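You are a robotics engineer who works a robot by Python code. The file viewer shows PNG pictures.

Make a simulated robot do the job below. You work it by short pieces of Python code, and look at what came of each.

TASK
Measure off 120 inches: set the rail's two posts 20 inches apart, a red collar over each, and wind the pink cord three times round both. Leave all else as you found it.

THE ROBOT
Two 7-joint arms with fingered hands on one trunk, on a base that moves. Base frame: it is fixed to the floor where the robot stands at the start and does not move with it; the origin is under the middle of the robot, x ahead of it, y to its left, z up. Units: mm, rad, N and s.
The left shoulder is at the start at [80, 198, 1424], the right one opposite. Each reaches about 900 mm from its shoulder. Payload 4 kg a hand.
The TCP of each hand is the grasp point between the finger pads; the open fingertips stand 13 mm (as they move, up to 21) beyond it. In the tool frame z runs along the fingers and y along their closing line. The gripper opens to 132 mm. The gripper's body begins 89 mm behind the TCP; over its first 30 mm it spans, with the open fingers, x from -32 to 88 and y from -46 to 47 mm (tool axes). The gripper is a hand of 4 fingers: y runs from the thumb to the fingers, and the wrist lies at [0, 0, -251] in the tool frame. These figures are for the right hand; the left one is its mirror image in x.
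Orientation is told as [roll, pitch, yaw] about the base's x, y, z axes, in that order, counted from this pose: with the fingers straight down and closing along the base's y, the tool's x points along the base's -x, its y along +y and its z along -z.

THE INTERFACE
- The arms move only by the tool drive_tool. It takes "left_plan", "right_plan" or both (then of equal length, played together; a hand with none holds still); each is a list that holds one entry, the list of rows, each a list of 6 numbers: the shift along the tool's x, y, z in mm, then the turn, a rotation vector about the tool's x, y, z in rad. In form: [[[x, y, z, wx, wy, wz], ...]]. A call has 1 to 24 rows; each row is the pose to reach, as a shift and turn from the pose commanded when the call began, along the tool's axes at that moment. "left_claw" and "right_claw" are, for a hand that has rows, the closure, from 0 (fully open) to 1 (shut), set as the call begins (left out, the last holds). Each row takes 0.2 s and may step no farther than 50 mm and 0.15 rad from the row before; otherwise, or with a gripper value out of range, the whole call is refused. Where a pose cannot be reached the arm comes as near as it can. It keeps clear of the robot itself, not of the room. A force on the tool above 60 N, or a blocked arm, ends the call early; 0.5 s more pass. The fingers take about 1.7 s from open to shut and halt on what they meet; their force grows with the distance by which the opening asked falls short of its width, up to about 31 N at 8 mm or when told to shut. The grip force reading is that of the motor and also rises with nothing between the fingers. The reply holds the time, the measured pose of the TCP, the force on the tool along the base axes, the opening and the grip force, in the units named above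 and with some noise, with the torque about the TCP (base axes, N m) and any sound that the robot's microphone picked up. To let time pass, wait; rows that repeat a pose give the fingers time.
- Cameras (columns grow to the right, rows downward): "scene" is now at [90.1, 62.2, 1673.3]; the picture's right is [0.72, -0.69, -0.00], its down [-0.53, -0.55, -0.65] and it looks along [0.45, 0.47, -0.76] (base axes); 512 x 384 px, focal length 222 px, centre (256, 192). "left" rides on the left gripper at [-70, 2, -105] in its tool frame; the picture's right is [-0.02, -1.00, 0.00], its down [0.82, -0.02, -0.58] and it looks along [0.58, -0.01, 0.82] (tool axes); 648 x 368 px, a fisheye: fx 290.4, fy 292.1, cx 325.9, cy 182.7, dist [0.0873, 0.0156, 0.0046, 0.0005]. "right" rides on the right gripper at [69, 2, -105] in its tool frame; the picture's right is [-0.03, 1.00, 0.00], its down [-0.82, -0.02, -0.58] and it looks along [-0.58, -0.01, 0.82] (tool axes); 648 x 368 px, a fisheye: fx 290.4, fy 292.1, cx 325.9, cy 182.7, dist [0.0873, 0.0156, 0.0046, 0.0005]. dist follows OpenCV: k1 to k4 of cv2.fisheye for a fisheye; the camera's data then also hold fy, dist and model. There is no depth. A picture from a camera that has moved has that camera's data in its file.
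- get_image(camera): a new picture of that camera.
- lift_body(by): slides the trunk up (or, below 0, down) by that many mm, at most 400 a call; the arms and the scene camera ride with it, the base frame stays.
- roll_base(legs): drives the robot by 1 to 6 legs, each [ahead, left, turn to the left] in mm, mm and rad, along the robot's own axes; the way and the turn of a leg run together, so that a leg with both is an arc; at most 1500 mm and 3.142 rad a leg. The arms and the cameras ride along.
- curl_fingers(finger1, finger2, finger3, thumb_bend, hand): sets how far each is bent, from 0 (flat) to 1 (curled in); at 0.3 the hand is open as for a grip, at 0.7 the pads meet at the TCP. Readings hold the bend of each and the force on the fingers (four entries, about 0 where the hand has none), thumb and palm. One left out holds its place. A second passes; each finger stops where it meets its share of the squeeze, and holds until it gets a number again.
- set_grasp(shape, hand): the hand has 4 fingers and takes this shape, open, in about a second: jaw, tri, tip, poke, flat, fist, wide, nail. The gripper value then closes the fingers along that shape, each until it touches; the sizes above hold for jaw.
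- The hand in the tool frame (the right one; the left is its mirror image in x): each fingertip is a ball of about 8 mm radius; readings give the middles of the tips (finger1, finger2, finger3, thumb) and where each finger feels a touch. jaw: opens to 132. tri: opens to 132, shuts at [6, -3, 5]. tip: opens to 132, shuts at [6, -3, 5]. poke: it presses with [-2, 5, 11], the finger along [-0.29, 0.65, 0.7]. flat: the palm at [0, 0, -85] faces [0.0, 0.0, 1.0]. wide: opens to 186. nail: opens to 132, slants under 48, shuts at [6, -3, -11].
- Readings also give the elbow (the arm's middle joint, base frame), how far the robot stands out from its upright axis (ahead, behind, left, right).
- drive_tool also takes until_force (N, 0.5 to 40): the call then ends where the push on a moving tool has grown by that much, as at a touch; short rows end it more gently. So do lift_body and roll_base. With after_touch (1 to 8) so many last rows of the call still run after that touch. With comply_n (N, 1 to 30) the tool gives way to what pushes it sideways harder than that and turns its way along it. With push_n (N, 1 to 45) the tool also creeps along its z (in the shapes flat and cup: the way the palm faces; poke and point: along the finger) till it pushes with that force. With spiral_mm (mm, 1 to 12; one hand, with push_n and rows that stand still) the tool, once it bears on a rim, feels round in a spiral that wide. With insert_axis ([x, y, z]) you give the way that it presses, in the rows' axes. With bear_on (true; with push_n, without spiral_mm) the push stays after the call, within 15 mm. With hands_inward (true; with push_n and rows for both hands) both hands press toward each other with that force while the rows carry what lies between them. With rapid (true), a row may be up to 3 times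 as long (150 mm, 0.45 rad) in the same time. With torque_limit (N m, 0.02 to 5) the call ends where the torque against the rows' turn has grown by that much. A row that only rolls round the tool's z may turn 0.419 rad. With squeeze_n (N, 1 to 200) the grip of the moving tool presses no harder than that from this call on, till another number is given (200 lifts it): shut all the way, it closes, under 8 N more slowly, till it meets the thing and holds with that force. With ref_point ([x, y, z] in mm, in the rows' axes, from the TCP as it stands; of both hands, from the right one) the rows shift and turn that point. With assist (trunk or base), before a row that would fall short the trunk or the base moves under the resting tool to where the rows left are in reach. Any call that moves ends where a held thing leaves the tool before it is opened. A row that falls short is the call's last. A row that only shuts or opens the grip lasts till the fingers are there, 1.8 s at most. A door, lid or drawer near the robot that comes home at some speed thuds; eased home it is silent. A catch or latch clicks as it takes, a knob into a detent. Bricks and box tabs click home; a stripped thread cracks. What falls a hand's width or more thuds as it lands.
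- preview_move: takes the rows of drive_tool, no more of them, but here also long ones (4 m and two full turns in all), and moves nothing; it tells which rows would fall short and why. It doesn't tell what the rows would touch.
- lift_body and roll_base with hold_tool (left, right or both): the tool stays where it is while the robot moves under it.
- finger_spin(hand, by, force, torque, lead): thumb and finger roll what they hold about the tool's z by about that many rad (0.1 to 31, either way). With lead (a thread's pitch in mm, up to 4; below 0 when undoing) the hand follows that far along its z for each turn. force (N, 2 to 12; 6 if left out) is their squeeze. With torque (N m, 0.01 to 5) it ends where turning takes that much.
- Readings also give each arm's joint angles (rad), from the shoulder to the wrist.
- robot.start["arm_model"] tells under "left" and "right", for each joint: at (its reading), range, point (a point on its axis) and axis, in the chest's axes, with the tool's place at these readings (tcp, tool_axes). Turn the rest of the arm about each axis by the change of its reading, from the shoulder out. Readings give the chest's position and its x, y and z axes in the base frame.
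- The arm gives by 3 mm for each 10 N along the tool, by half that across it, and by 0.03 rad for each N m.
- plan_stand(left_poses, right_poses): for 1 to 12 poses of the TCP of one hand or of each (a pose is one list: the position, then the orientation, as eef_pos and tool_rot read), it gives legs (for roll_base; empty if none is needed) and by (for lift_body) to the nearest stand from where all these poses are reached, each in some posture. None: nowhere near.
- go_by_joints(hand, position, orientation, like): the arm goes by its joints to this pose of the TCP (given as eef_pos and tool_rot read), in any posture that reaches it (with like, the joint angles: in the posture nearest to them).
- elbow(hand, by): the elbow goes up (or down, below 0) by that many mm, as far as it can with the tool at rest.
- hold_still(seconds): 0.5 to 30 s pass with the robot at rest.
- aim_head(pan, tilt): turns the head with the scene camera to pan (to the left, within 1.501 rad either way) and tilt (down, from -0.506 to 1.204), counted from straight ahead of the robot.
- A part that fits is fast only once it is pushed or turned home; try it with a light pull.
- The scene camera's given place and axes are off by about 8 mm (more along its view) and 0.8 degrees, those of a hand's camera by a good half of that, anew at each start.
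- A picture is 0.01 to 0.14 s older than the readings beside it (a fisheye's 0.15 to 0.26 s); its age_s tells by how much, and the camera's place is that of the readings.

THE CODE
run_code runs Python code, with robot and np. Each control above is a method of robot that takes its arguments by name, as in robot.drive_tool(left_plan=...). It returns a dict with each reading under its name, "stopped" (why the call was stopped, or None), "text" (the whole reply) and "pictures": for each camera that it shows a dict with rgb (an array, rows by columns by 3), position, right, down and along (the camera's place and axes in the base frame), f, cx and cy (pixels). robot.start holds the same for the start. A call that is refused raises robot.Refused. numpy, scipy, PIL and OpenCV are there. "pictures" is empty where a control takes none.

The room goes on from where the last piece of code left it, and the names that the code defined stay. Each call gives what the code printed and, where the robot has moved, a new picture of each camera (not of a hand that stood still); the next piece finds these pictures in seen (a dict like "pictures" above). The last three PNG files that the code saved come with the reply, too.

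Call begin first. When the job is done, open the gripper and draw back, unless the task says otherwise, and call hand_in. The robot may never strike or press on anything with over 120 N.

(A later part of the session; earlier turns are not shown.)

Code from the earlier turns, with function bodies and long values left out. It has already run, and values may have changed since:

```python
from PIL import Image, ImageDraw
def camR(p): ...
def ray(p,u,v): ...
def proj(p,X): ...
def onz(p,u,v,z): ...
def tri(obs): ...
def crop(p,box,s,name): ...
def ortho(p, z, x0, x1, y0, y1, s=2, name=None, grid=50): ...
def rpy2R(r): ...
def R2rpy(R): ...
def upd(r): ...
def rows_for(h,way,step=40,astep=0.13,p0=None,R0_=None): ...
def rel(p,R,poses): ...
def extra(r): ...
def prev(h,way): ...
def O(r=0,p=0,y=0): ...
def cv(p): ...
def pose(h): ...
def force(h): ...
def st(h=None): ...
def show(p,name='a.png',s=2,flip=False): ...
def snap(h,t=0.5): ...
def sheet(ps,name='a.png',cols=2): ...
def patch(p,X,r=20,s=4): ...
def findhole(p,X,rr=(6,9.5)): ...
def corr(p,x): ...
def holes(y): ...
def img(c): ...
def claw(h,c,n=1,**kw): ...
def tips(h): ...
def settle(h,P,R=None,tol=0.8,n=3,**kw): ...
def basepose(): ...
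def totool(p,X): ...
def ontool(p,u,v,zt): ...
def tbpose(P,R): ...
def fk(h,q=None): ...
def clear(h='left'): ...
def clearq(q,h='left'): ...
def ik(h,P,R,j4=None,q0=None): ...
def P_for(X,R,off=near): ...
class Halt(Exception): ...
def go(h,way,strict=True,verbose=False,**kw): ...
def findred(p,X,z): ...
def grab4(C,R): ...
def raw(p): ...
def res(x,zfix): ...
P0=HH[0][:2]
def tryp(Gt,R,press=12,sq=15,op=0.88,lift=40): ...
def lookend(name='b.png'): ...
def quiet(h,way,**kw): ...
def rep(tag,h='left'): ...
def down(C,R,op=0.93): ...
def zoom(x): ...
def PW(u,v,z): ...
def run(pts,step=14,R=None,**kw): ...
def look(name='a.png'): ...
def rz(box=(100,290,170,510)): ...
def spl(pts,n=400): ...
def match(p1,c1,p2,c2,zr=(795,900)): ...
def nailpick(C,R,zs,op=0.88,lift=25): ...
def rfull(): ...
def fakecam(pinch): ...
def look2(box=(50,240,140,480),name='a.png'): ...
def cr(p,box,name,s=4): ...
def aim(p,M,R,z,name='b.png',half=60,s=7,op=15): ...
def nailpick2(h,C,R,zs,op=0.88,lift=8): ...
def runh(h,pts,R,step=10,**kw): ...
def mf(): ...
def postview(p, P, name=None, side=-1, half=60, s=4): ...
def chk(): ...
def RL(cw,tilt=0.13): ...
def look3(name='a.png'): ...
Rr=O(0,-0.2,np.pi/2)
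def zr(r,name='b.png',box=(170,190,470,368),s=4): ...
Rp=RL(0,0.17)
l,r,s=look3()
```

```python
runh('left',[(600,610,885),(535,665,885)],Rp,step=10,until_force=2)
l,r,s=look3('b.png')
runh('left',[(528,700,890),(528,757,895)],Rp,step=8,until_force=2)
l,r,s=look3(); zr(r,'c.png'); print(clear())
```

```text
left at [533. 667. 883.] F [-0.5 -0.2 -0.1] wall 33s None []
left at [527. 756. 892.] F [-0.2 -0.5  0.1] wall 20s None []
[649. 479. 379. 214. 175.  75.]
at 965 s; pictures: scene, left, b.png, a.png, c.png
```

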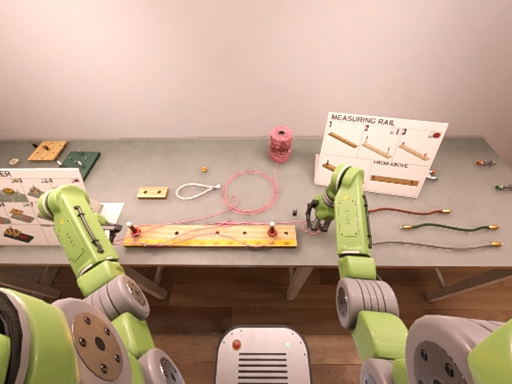

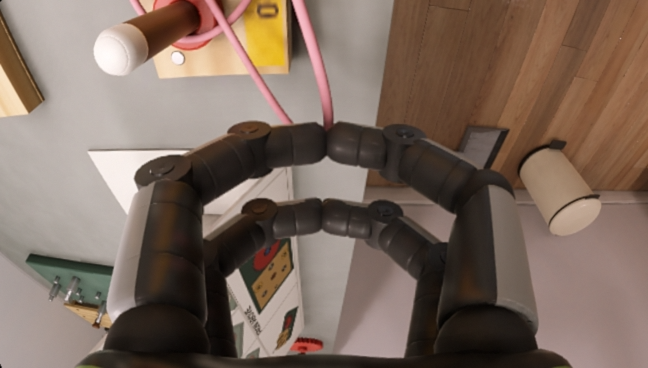

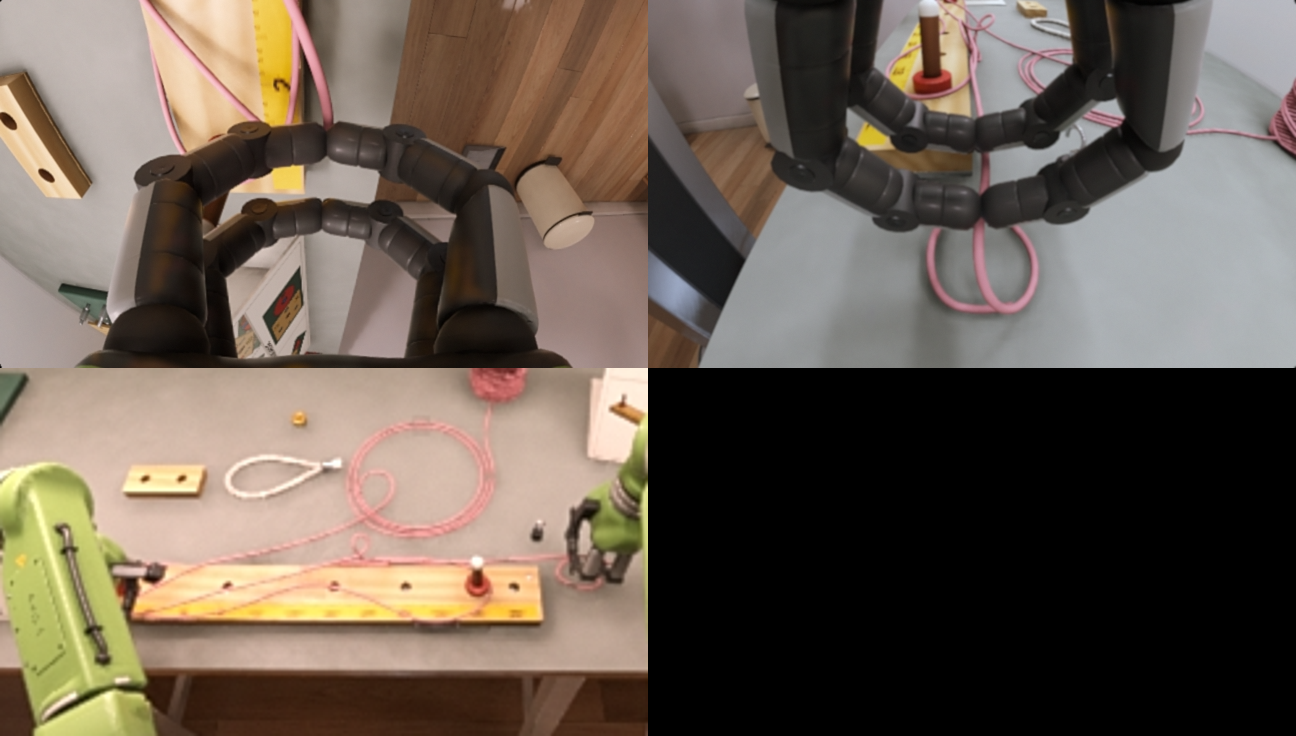

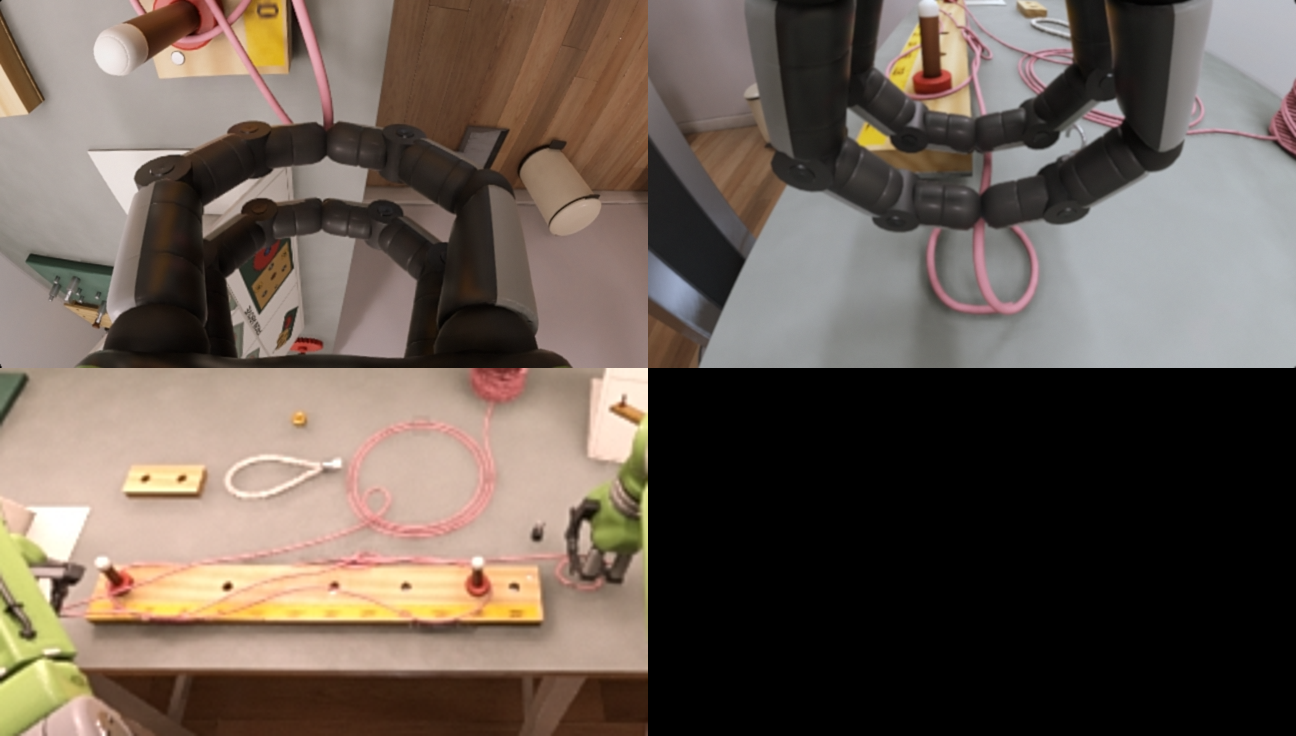

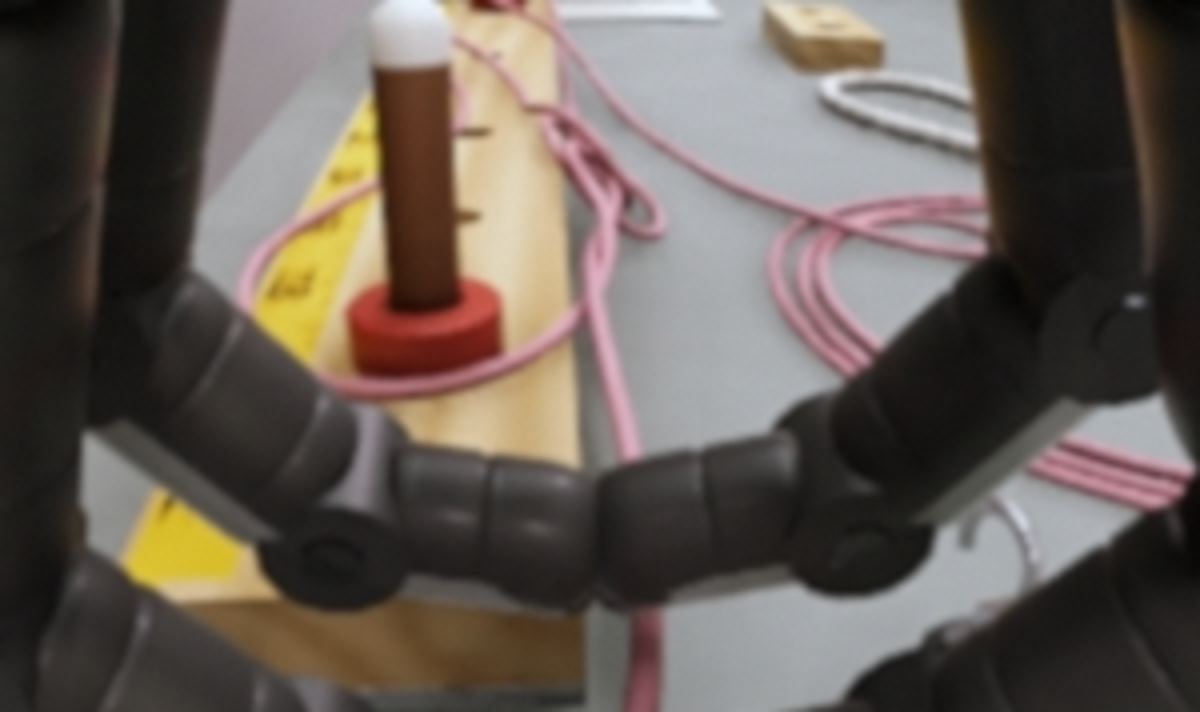

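```python
Rp=RL(0,0.08)
runh('left',[(560,757,927)],Rp,step=8,until_force=2)
a=snap('left')
runh('left',[(597,757,927)],Rp,step=6,until_force=2)
b=snap('left')
runh('left',[(632,757,927)],Rp,step=6,until_force=2)
c=snap('left')
sheet([a,b,c]); print(clear())
```

```text
left at [559. 756. 927.] F [-0.2  0.3  0.3] wall 11s None []
left at [594. 757. 927.] F [-0.  -0.2 -0.2] wall 10s None []
left at [631. 758. 924.] F [-0.6  0.6  0. ] wall 11s None []
[569. 415. 313. 151. 105.  40.]
at 973 s; pictures: scene, left, a.png
```

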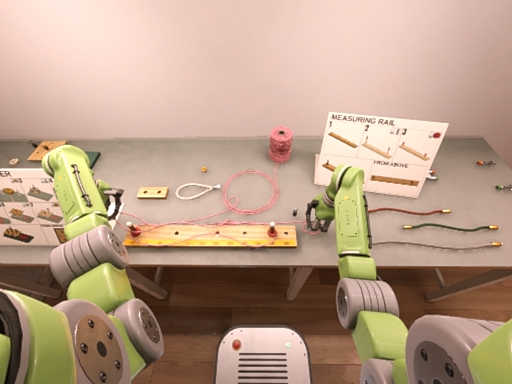

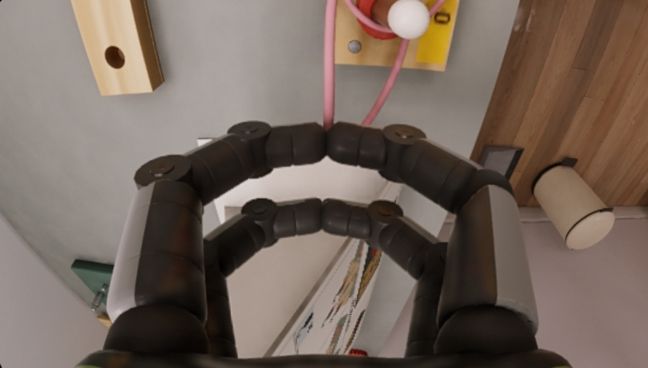

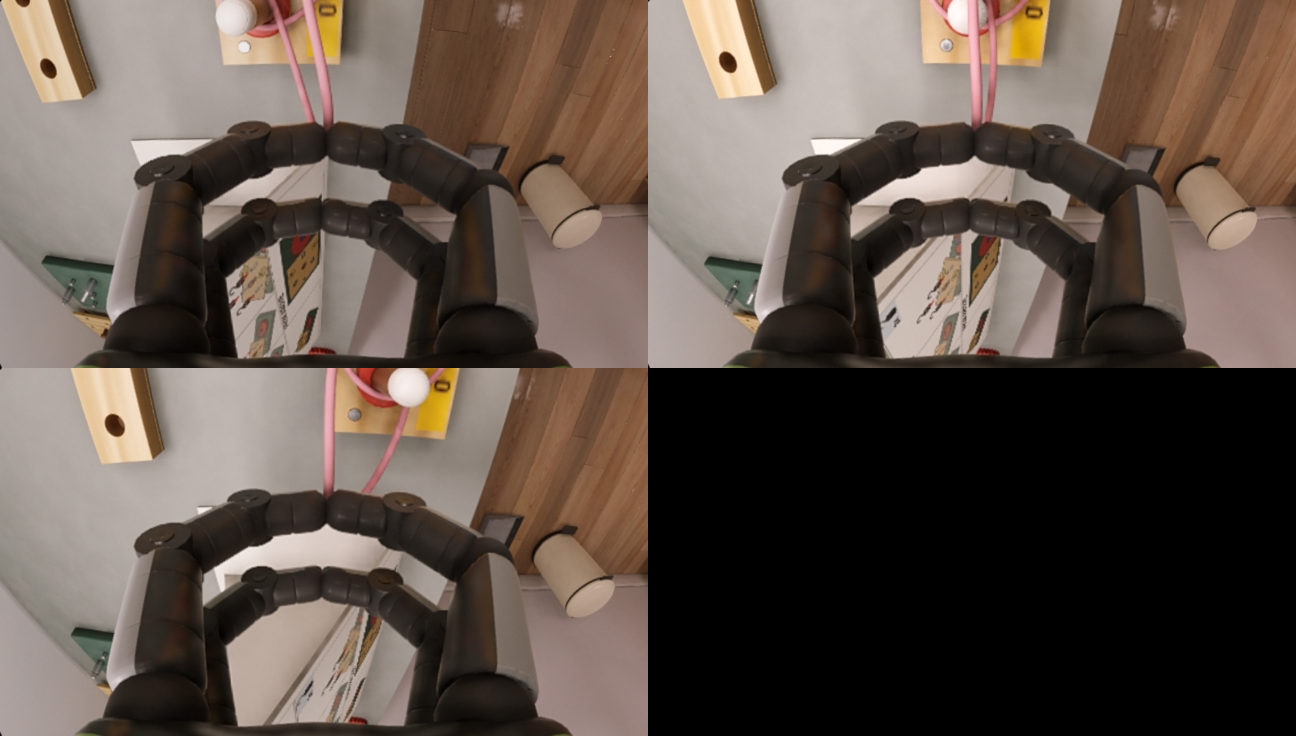

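```python
Rp=RL(0,0.13)
runh('left',[(630,757,858)],Rp,step=6,until_force=2)
a=snap('left')
runh('left',[(570,757,856),(533,752,854)],Rp,step=6,until_force=2)
b=snap('left')
runh('left',[(515,720,852)],RL(-50,0.13),step=6,until_force=2)
c=snap('left'); r=img('right')
sheet([a,b,c,r['rgb'][::-1,::-1]]); zr(r)
```

```text
left at [629. 757. 855.] F [ 0.1  0.5 -1. ] wall 15s None []
left at [530. 752. 853.] F [1.  0.2 0. ] wall 21s None []
left at [515. 718. 851.] F [ 0.2  0.7 -0.6] wall 12s None []
at 986 s; pictures: scene, left, a.png, b.png
```

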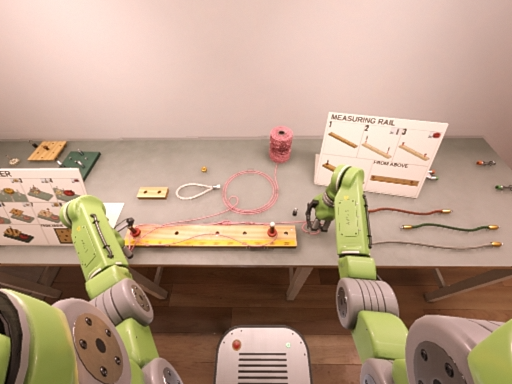

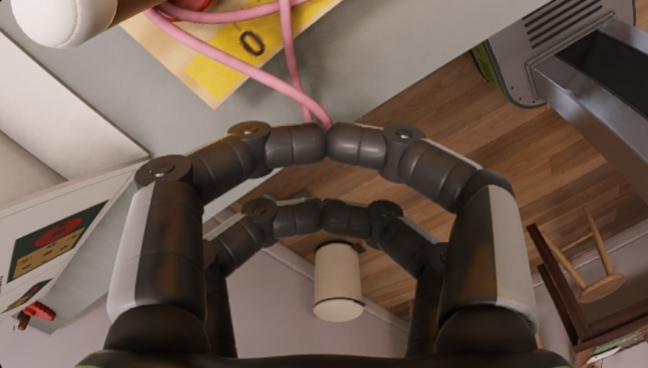

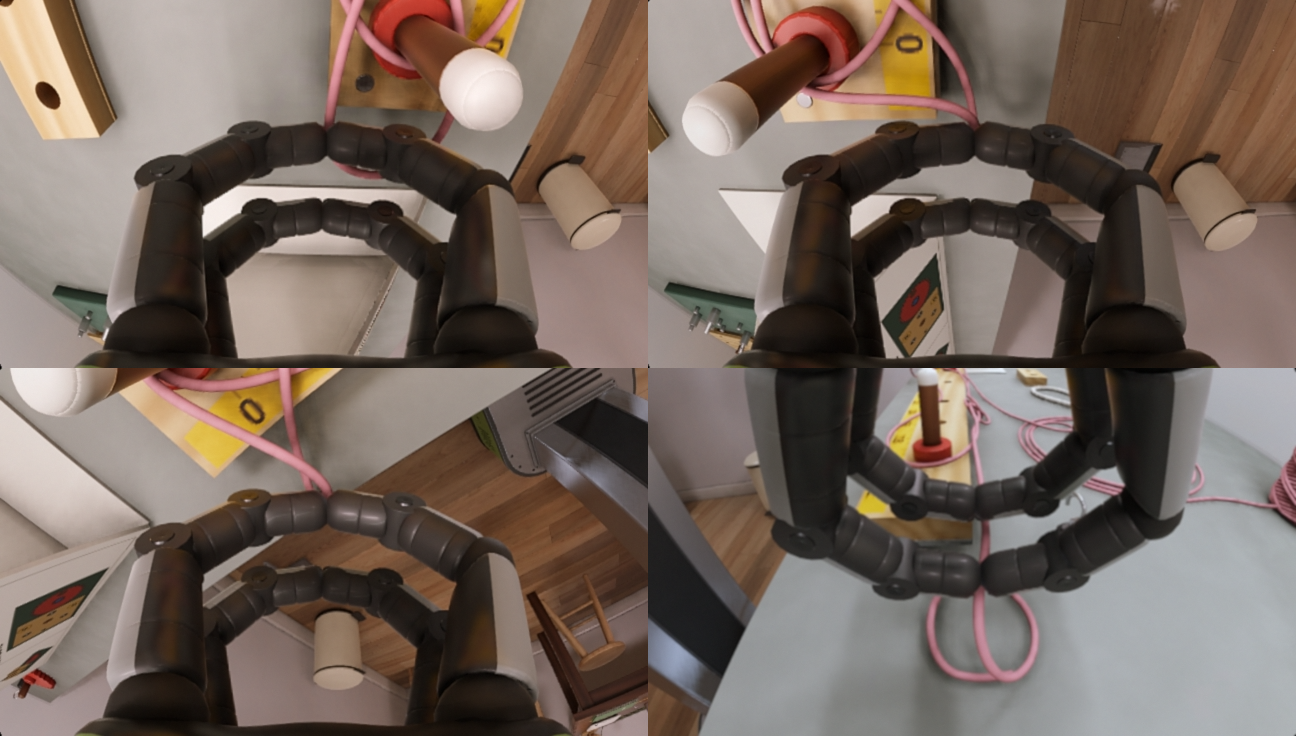

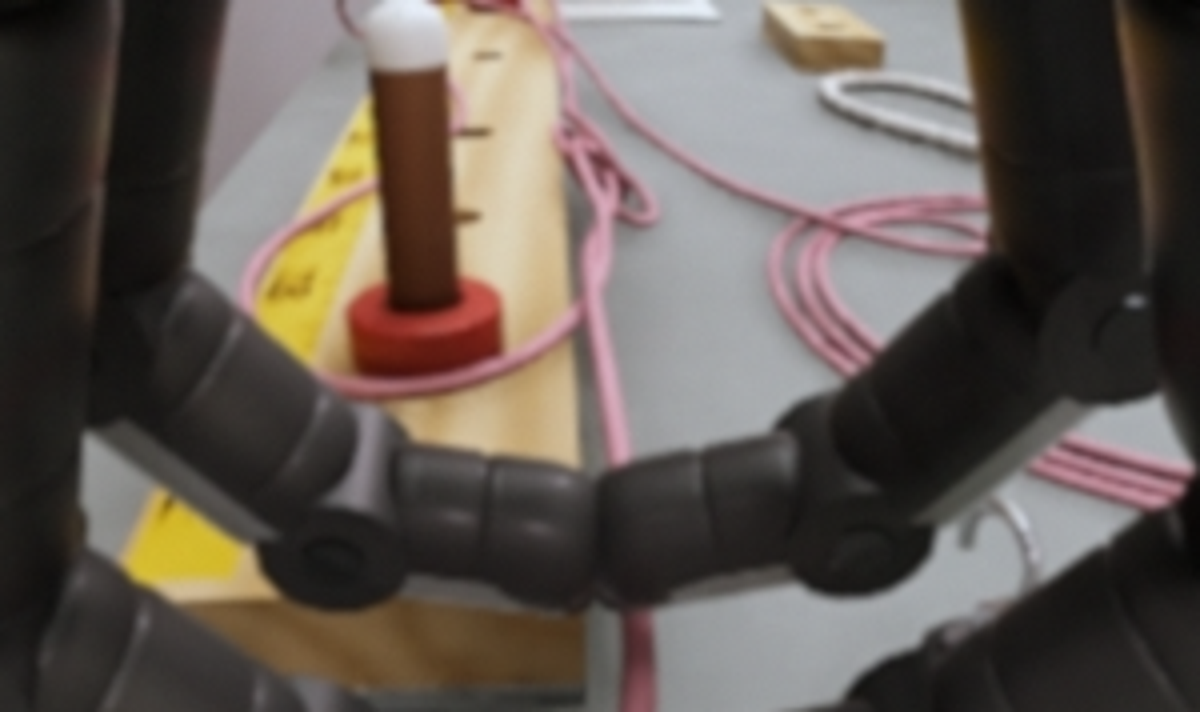

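```python
runh('left',[(515,680,848),(520,630,846)],RL(-25,0.13),step=5,until_force=1.8)
print(mf())
l,r,s=look3(); zr(r)
```

```text
left at [518. 629. 844.] F [-1.1 -0.2 -0.2] wall 24s None []
(array([-0.34,  0.37,  0.2 ]), array([ 0.3 , -0.05, -0.6 ]), [-0.2, 0.13, 0.17], [-0.16, -0.21, 0.22])
at 992 s; pictures: scene, left, a.png, b.png
```

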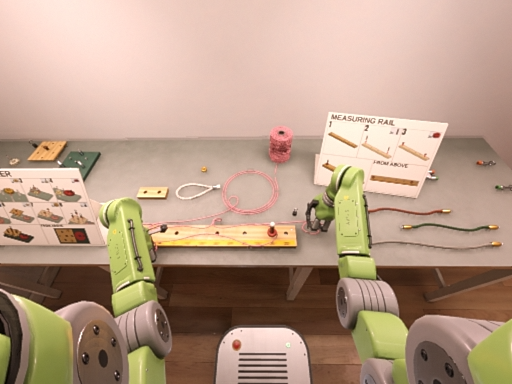

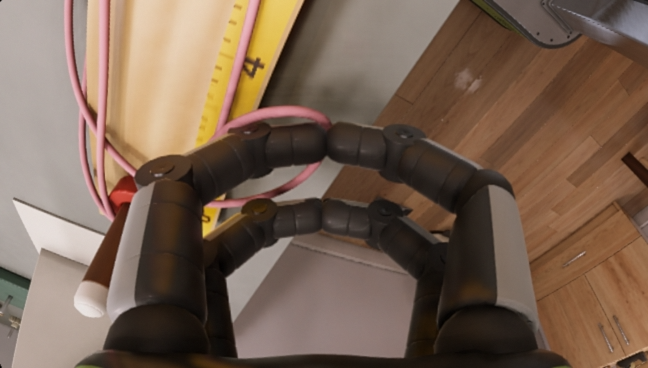

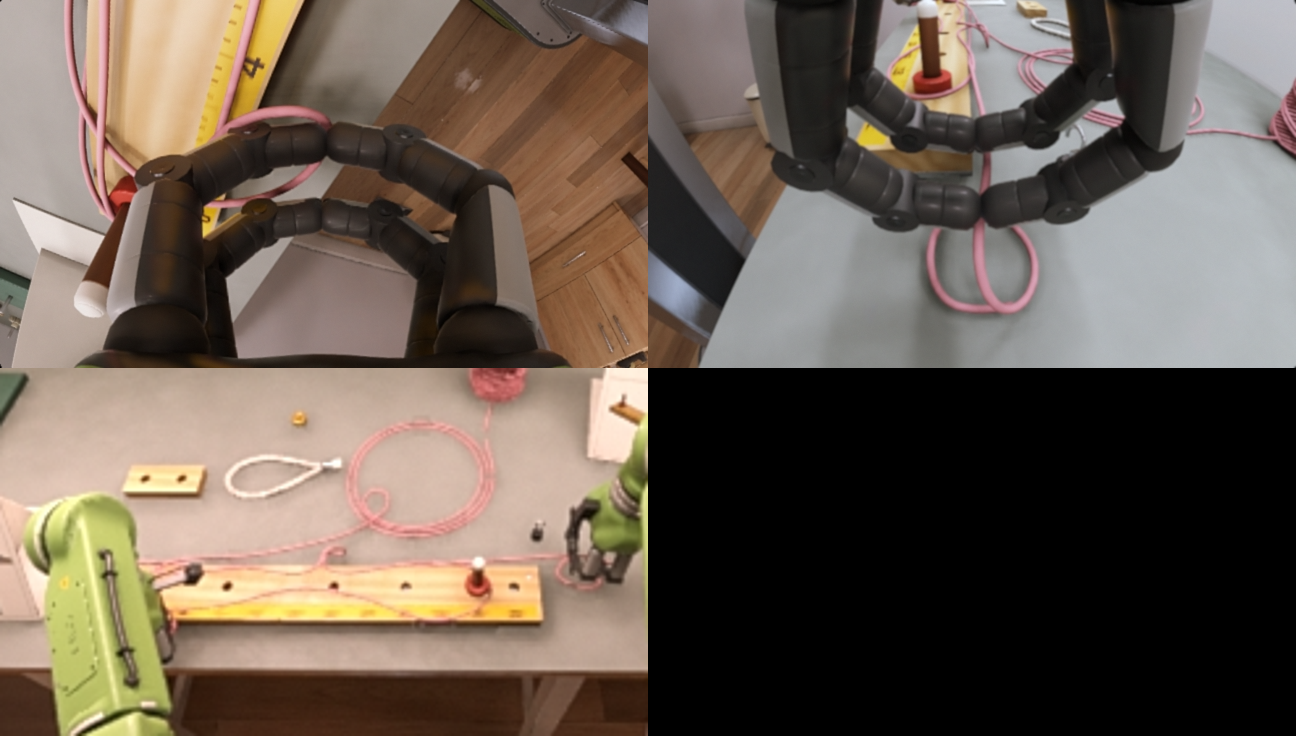

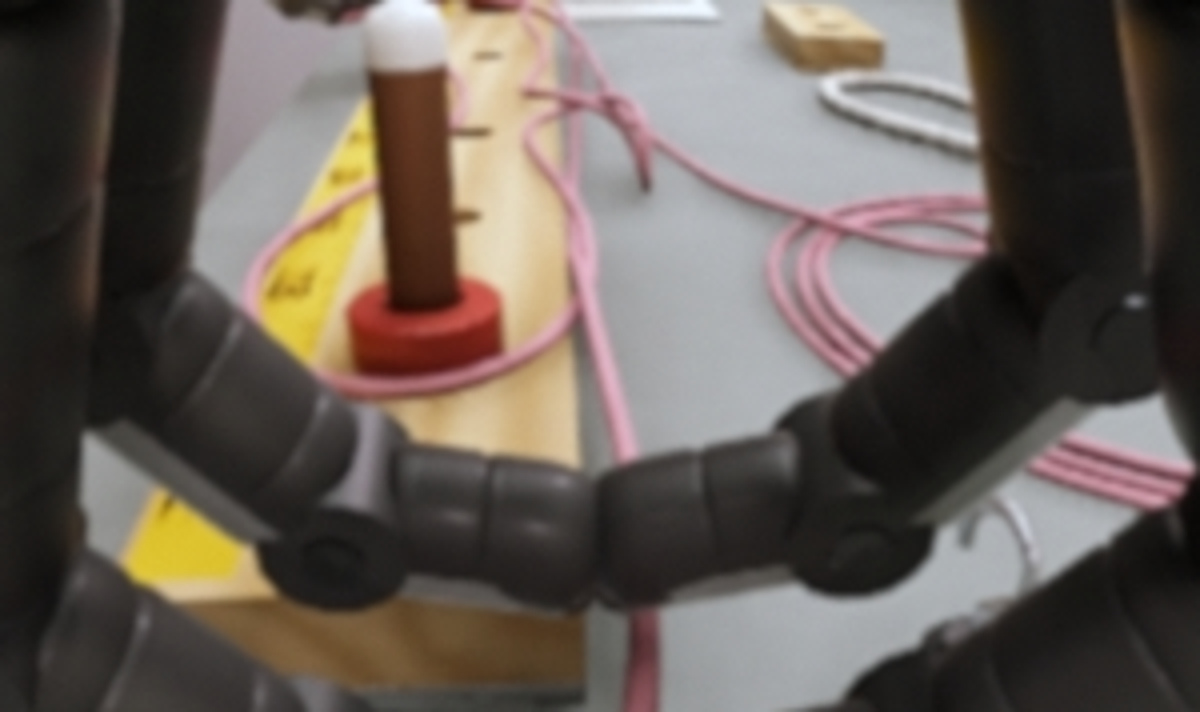

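```python
runh('left',[(530,550,846)],RL(0,0.13),step=5,until_force=1.8)
print(mf())
l,r,s=look3(); zr(r); postview(l,P0,'c.png',s=5)
```

```text
left at [529. 556. 845.] F [-0.7  0.7  0.2] wall 25s stopped in row 17 (left hand): the arm was blocked (arm near the robot's body); the commanded pose is now the measured one []
(array([0.45, 0.22, 0.4 ]), array([ 0.18, -0.13, -0.3 ]), [0.01, 0.12, 0.02], [0.13, 0.11, -0.14])
at 997 s; pictures: scene, left, a.png, b.png, c.png
```

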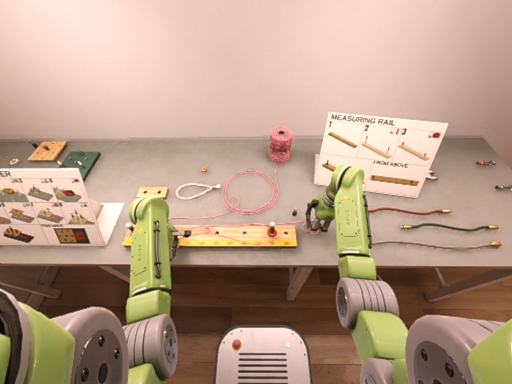

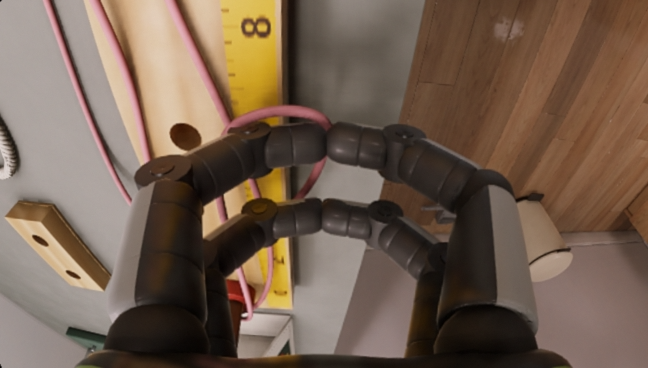

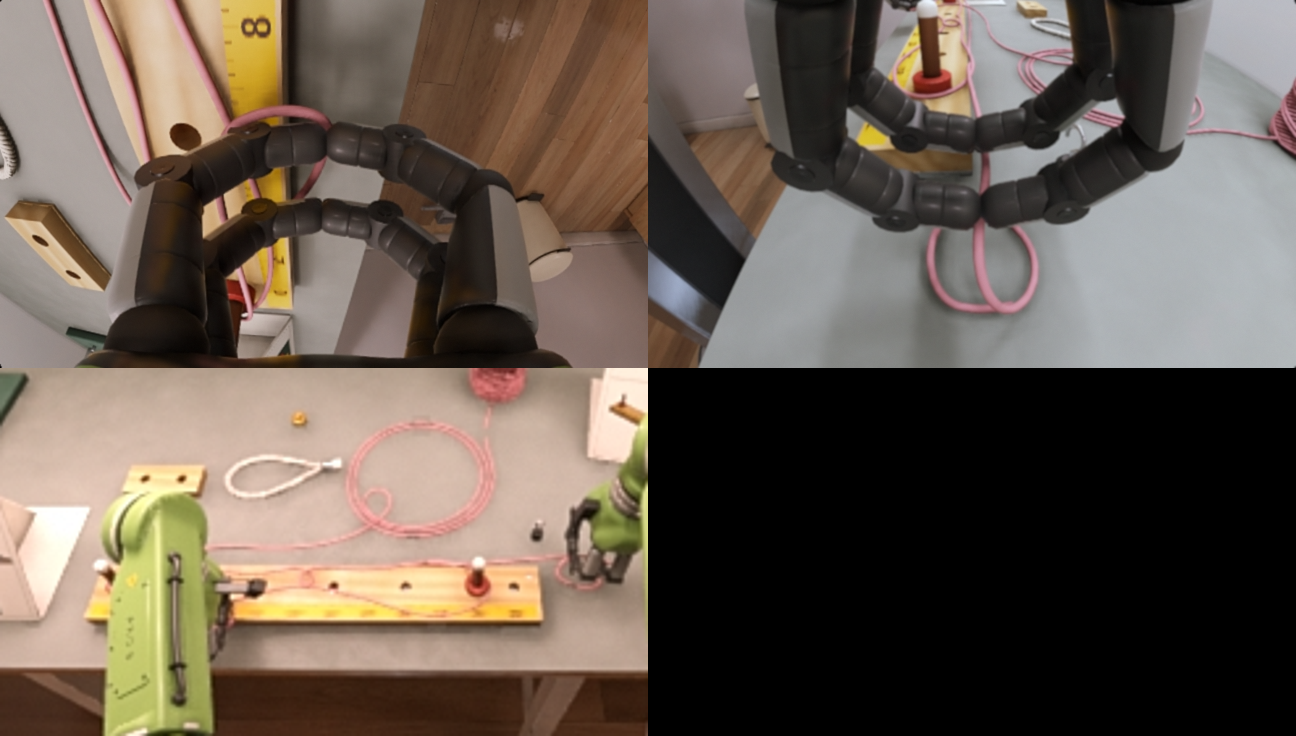

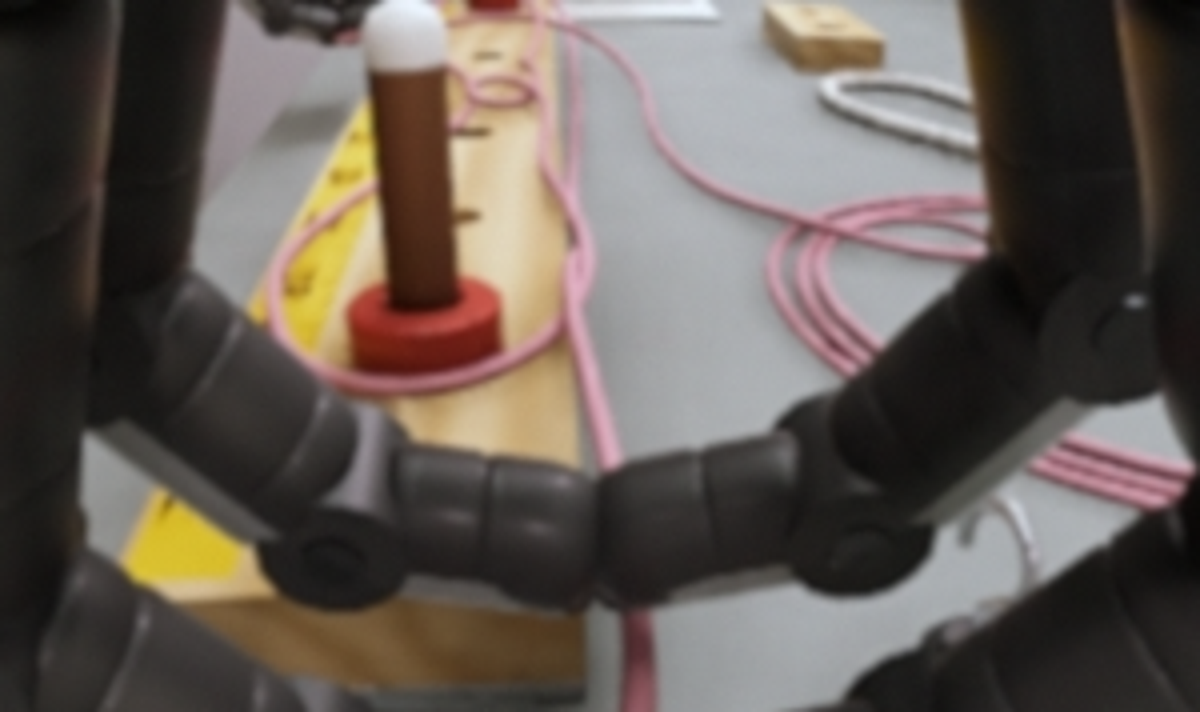

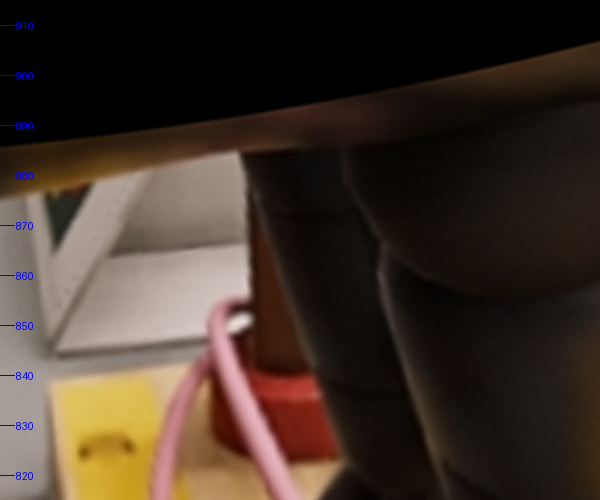

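```python
runh('left',[(560,545,852),(585,480,854)],RL(0,0.13),step=5,until_force=1.8)
print(mf())
l,r,s=look3(); zr(r); postview(l,P0,'c.png',s=5)
```

```text
left at [583. 481. 854.] F [ 0.4  0.1 -0.1] wall 21s None []
(array([ 0.21,  0.57, -0.3 ]), array([ 0.25, -0.86,  0.3 ]), [-0.1, 0.15, 0.2], [-0.31, -0.17, 0.1])
at 1004 s; pictures: scene, left, a.png, b.png, c.png
```

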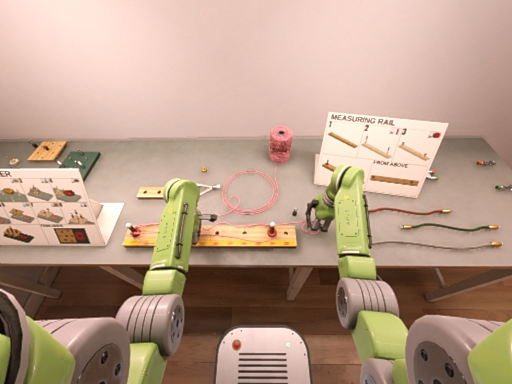

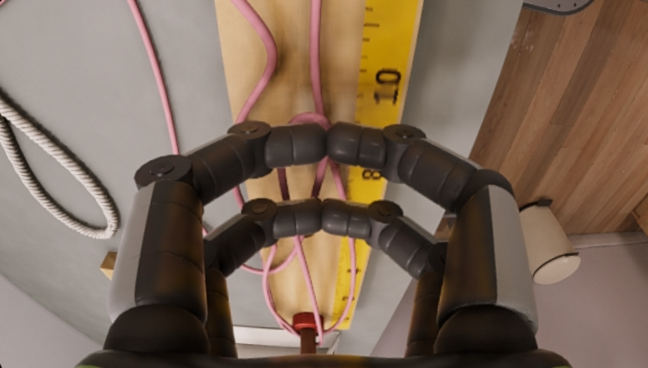

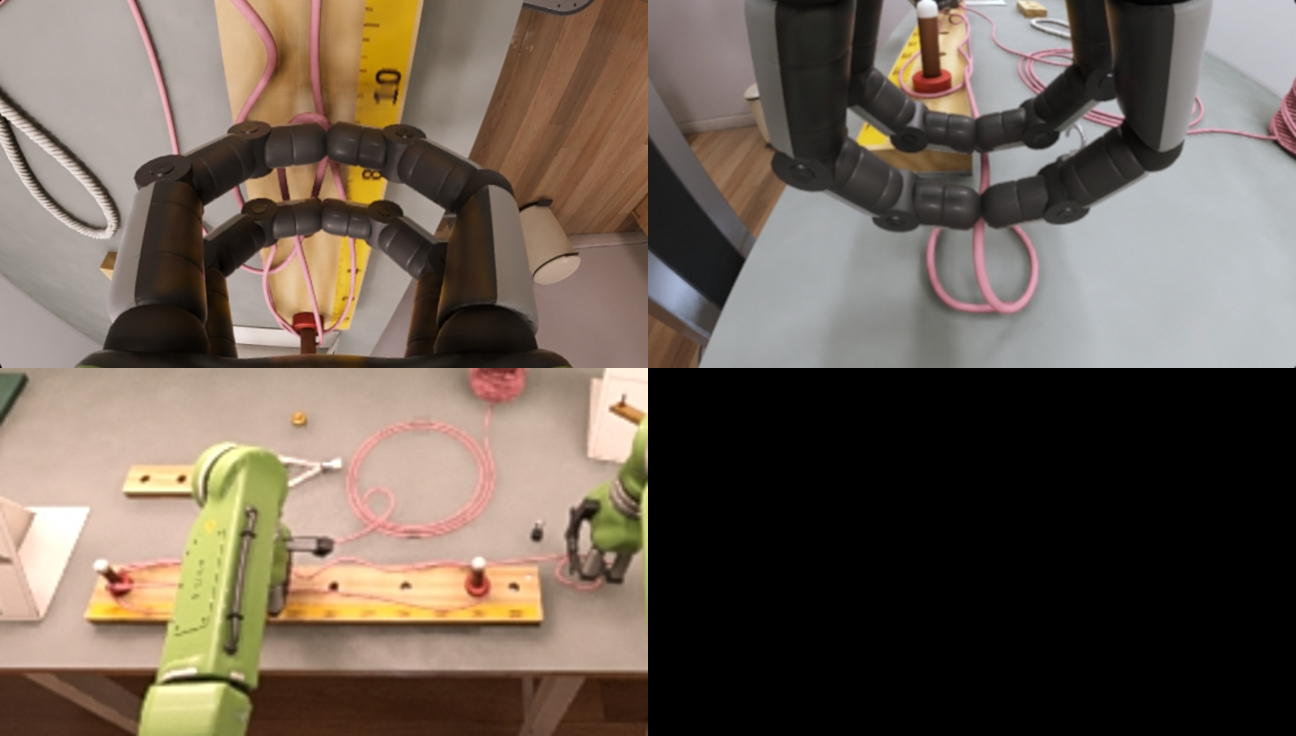

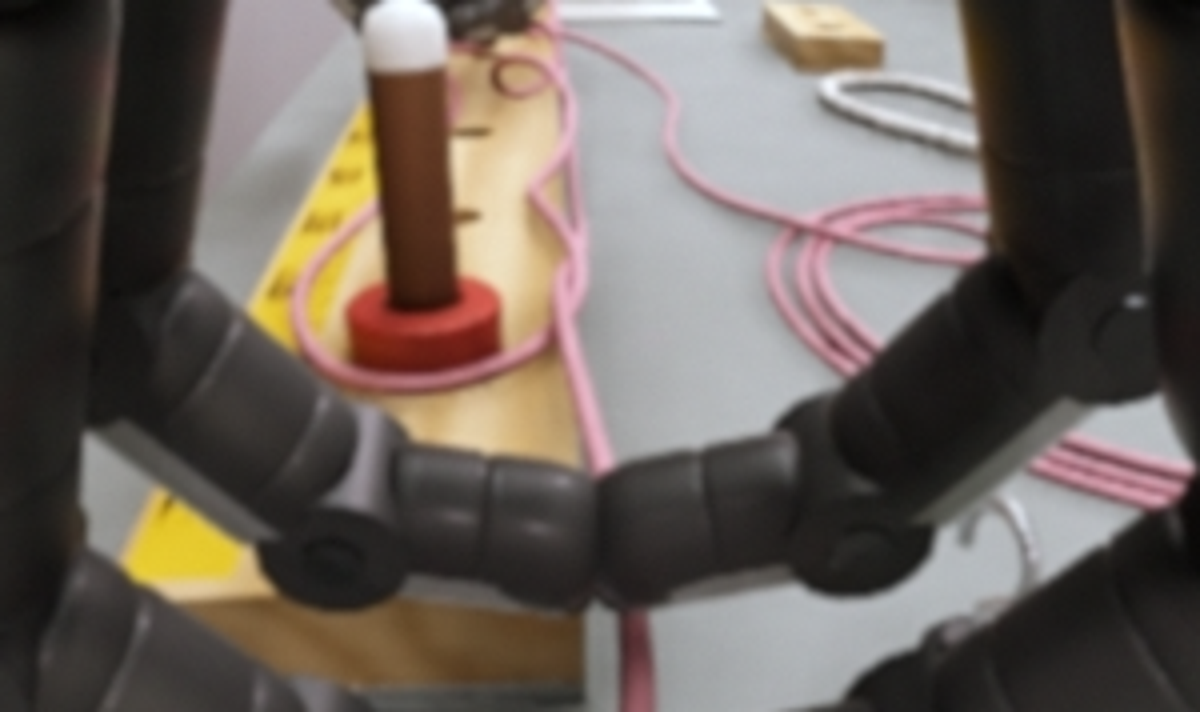

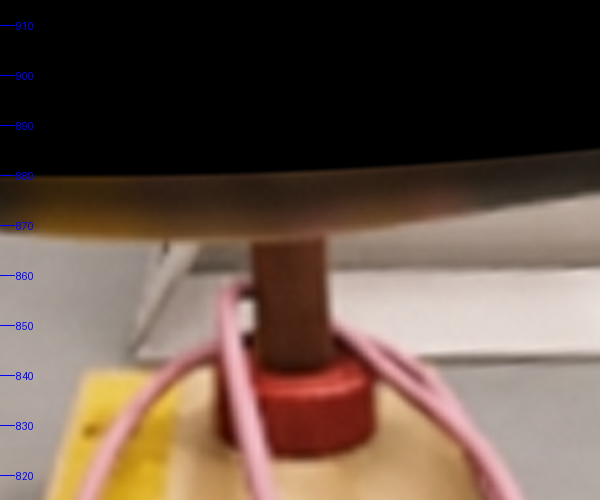

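```python
runh('left',[(578,470,852),(575,490,846)],RL(0,0.13),step=5,until_force=1.8)
claw('left',0.75,n=4)
a=snap('left',1.0)
p,R=pose('left')
go('left',(p+[0,0,60],None),step=8,until_force=3)
b=snap('left')
go('left',(np.array([640,540,985.]),RL(0,-0.4)),step=20,claw=0.0)
c=snap('left')
sheet([a,b,c]); ortho(c,820,520,780,340,760,s=3.2,name='b.png',grid=50)
```

```text
left at [574. 487. 845.] F [-1.5  0.5  0.1] wall 11s None []
at 1015 s; pictures: scene, left, a.png, b.png
```

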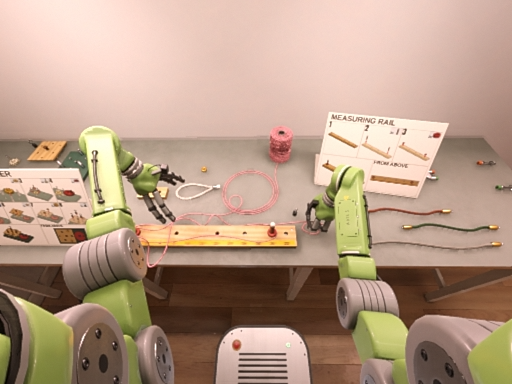

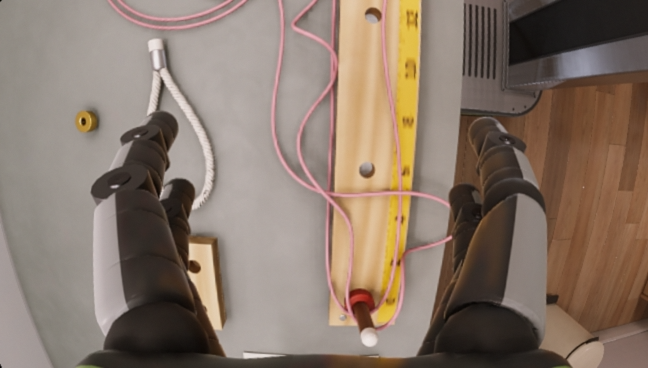

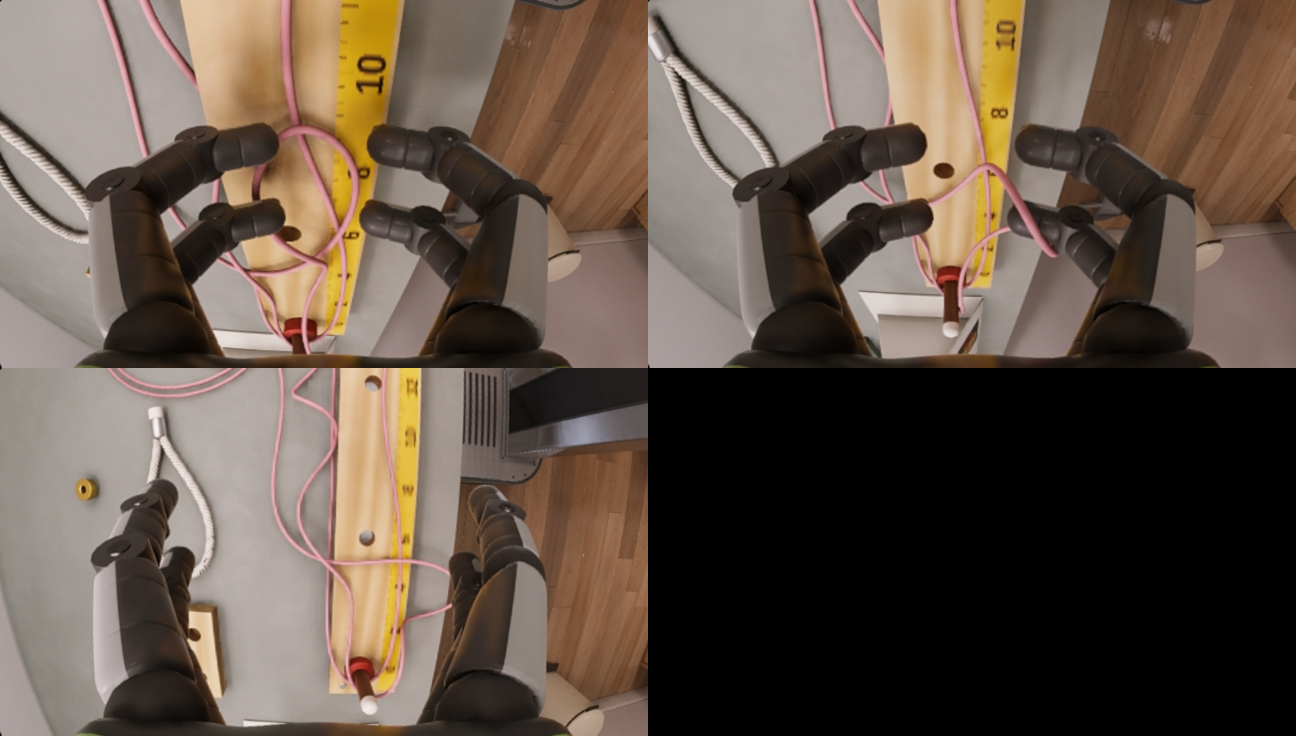

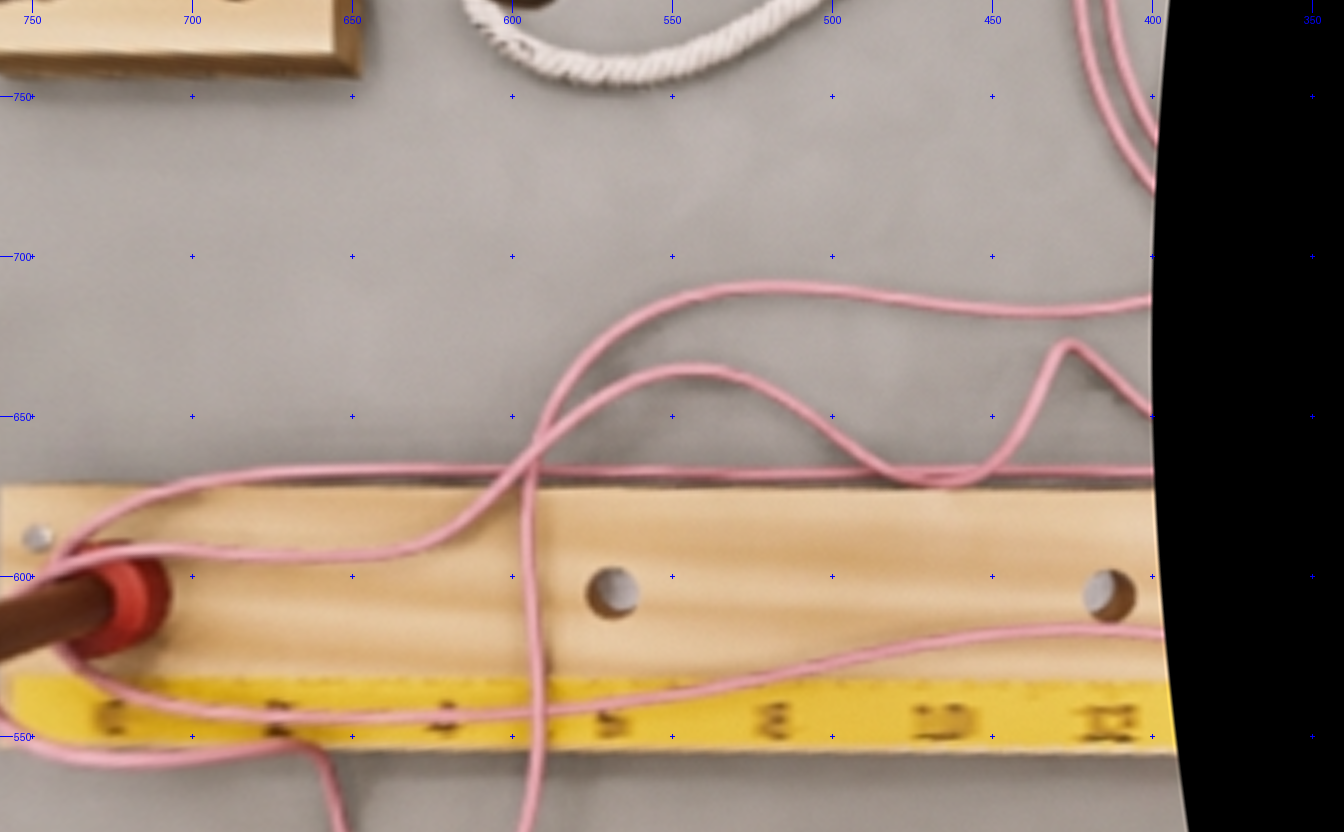

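```python
go('left',(np.array([590,640,945.]),RL(0,0.15)),step=20)
a=snap('left')
go('left',(np.array([560,700,960.]),RL(70,0.2)),step=20)
b=snap('left')
show(a,'a.png'); show(b,'b.png'); sheet([postview(a,P0,half=70),postview(b,P0,half=70)],'c.png')
```

```text
at 1020 s; pictures: scene, left, a.png, b.png, c.png
```

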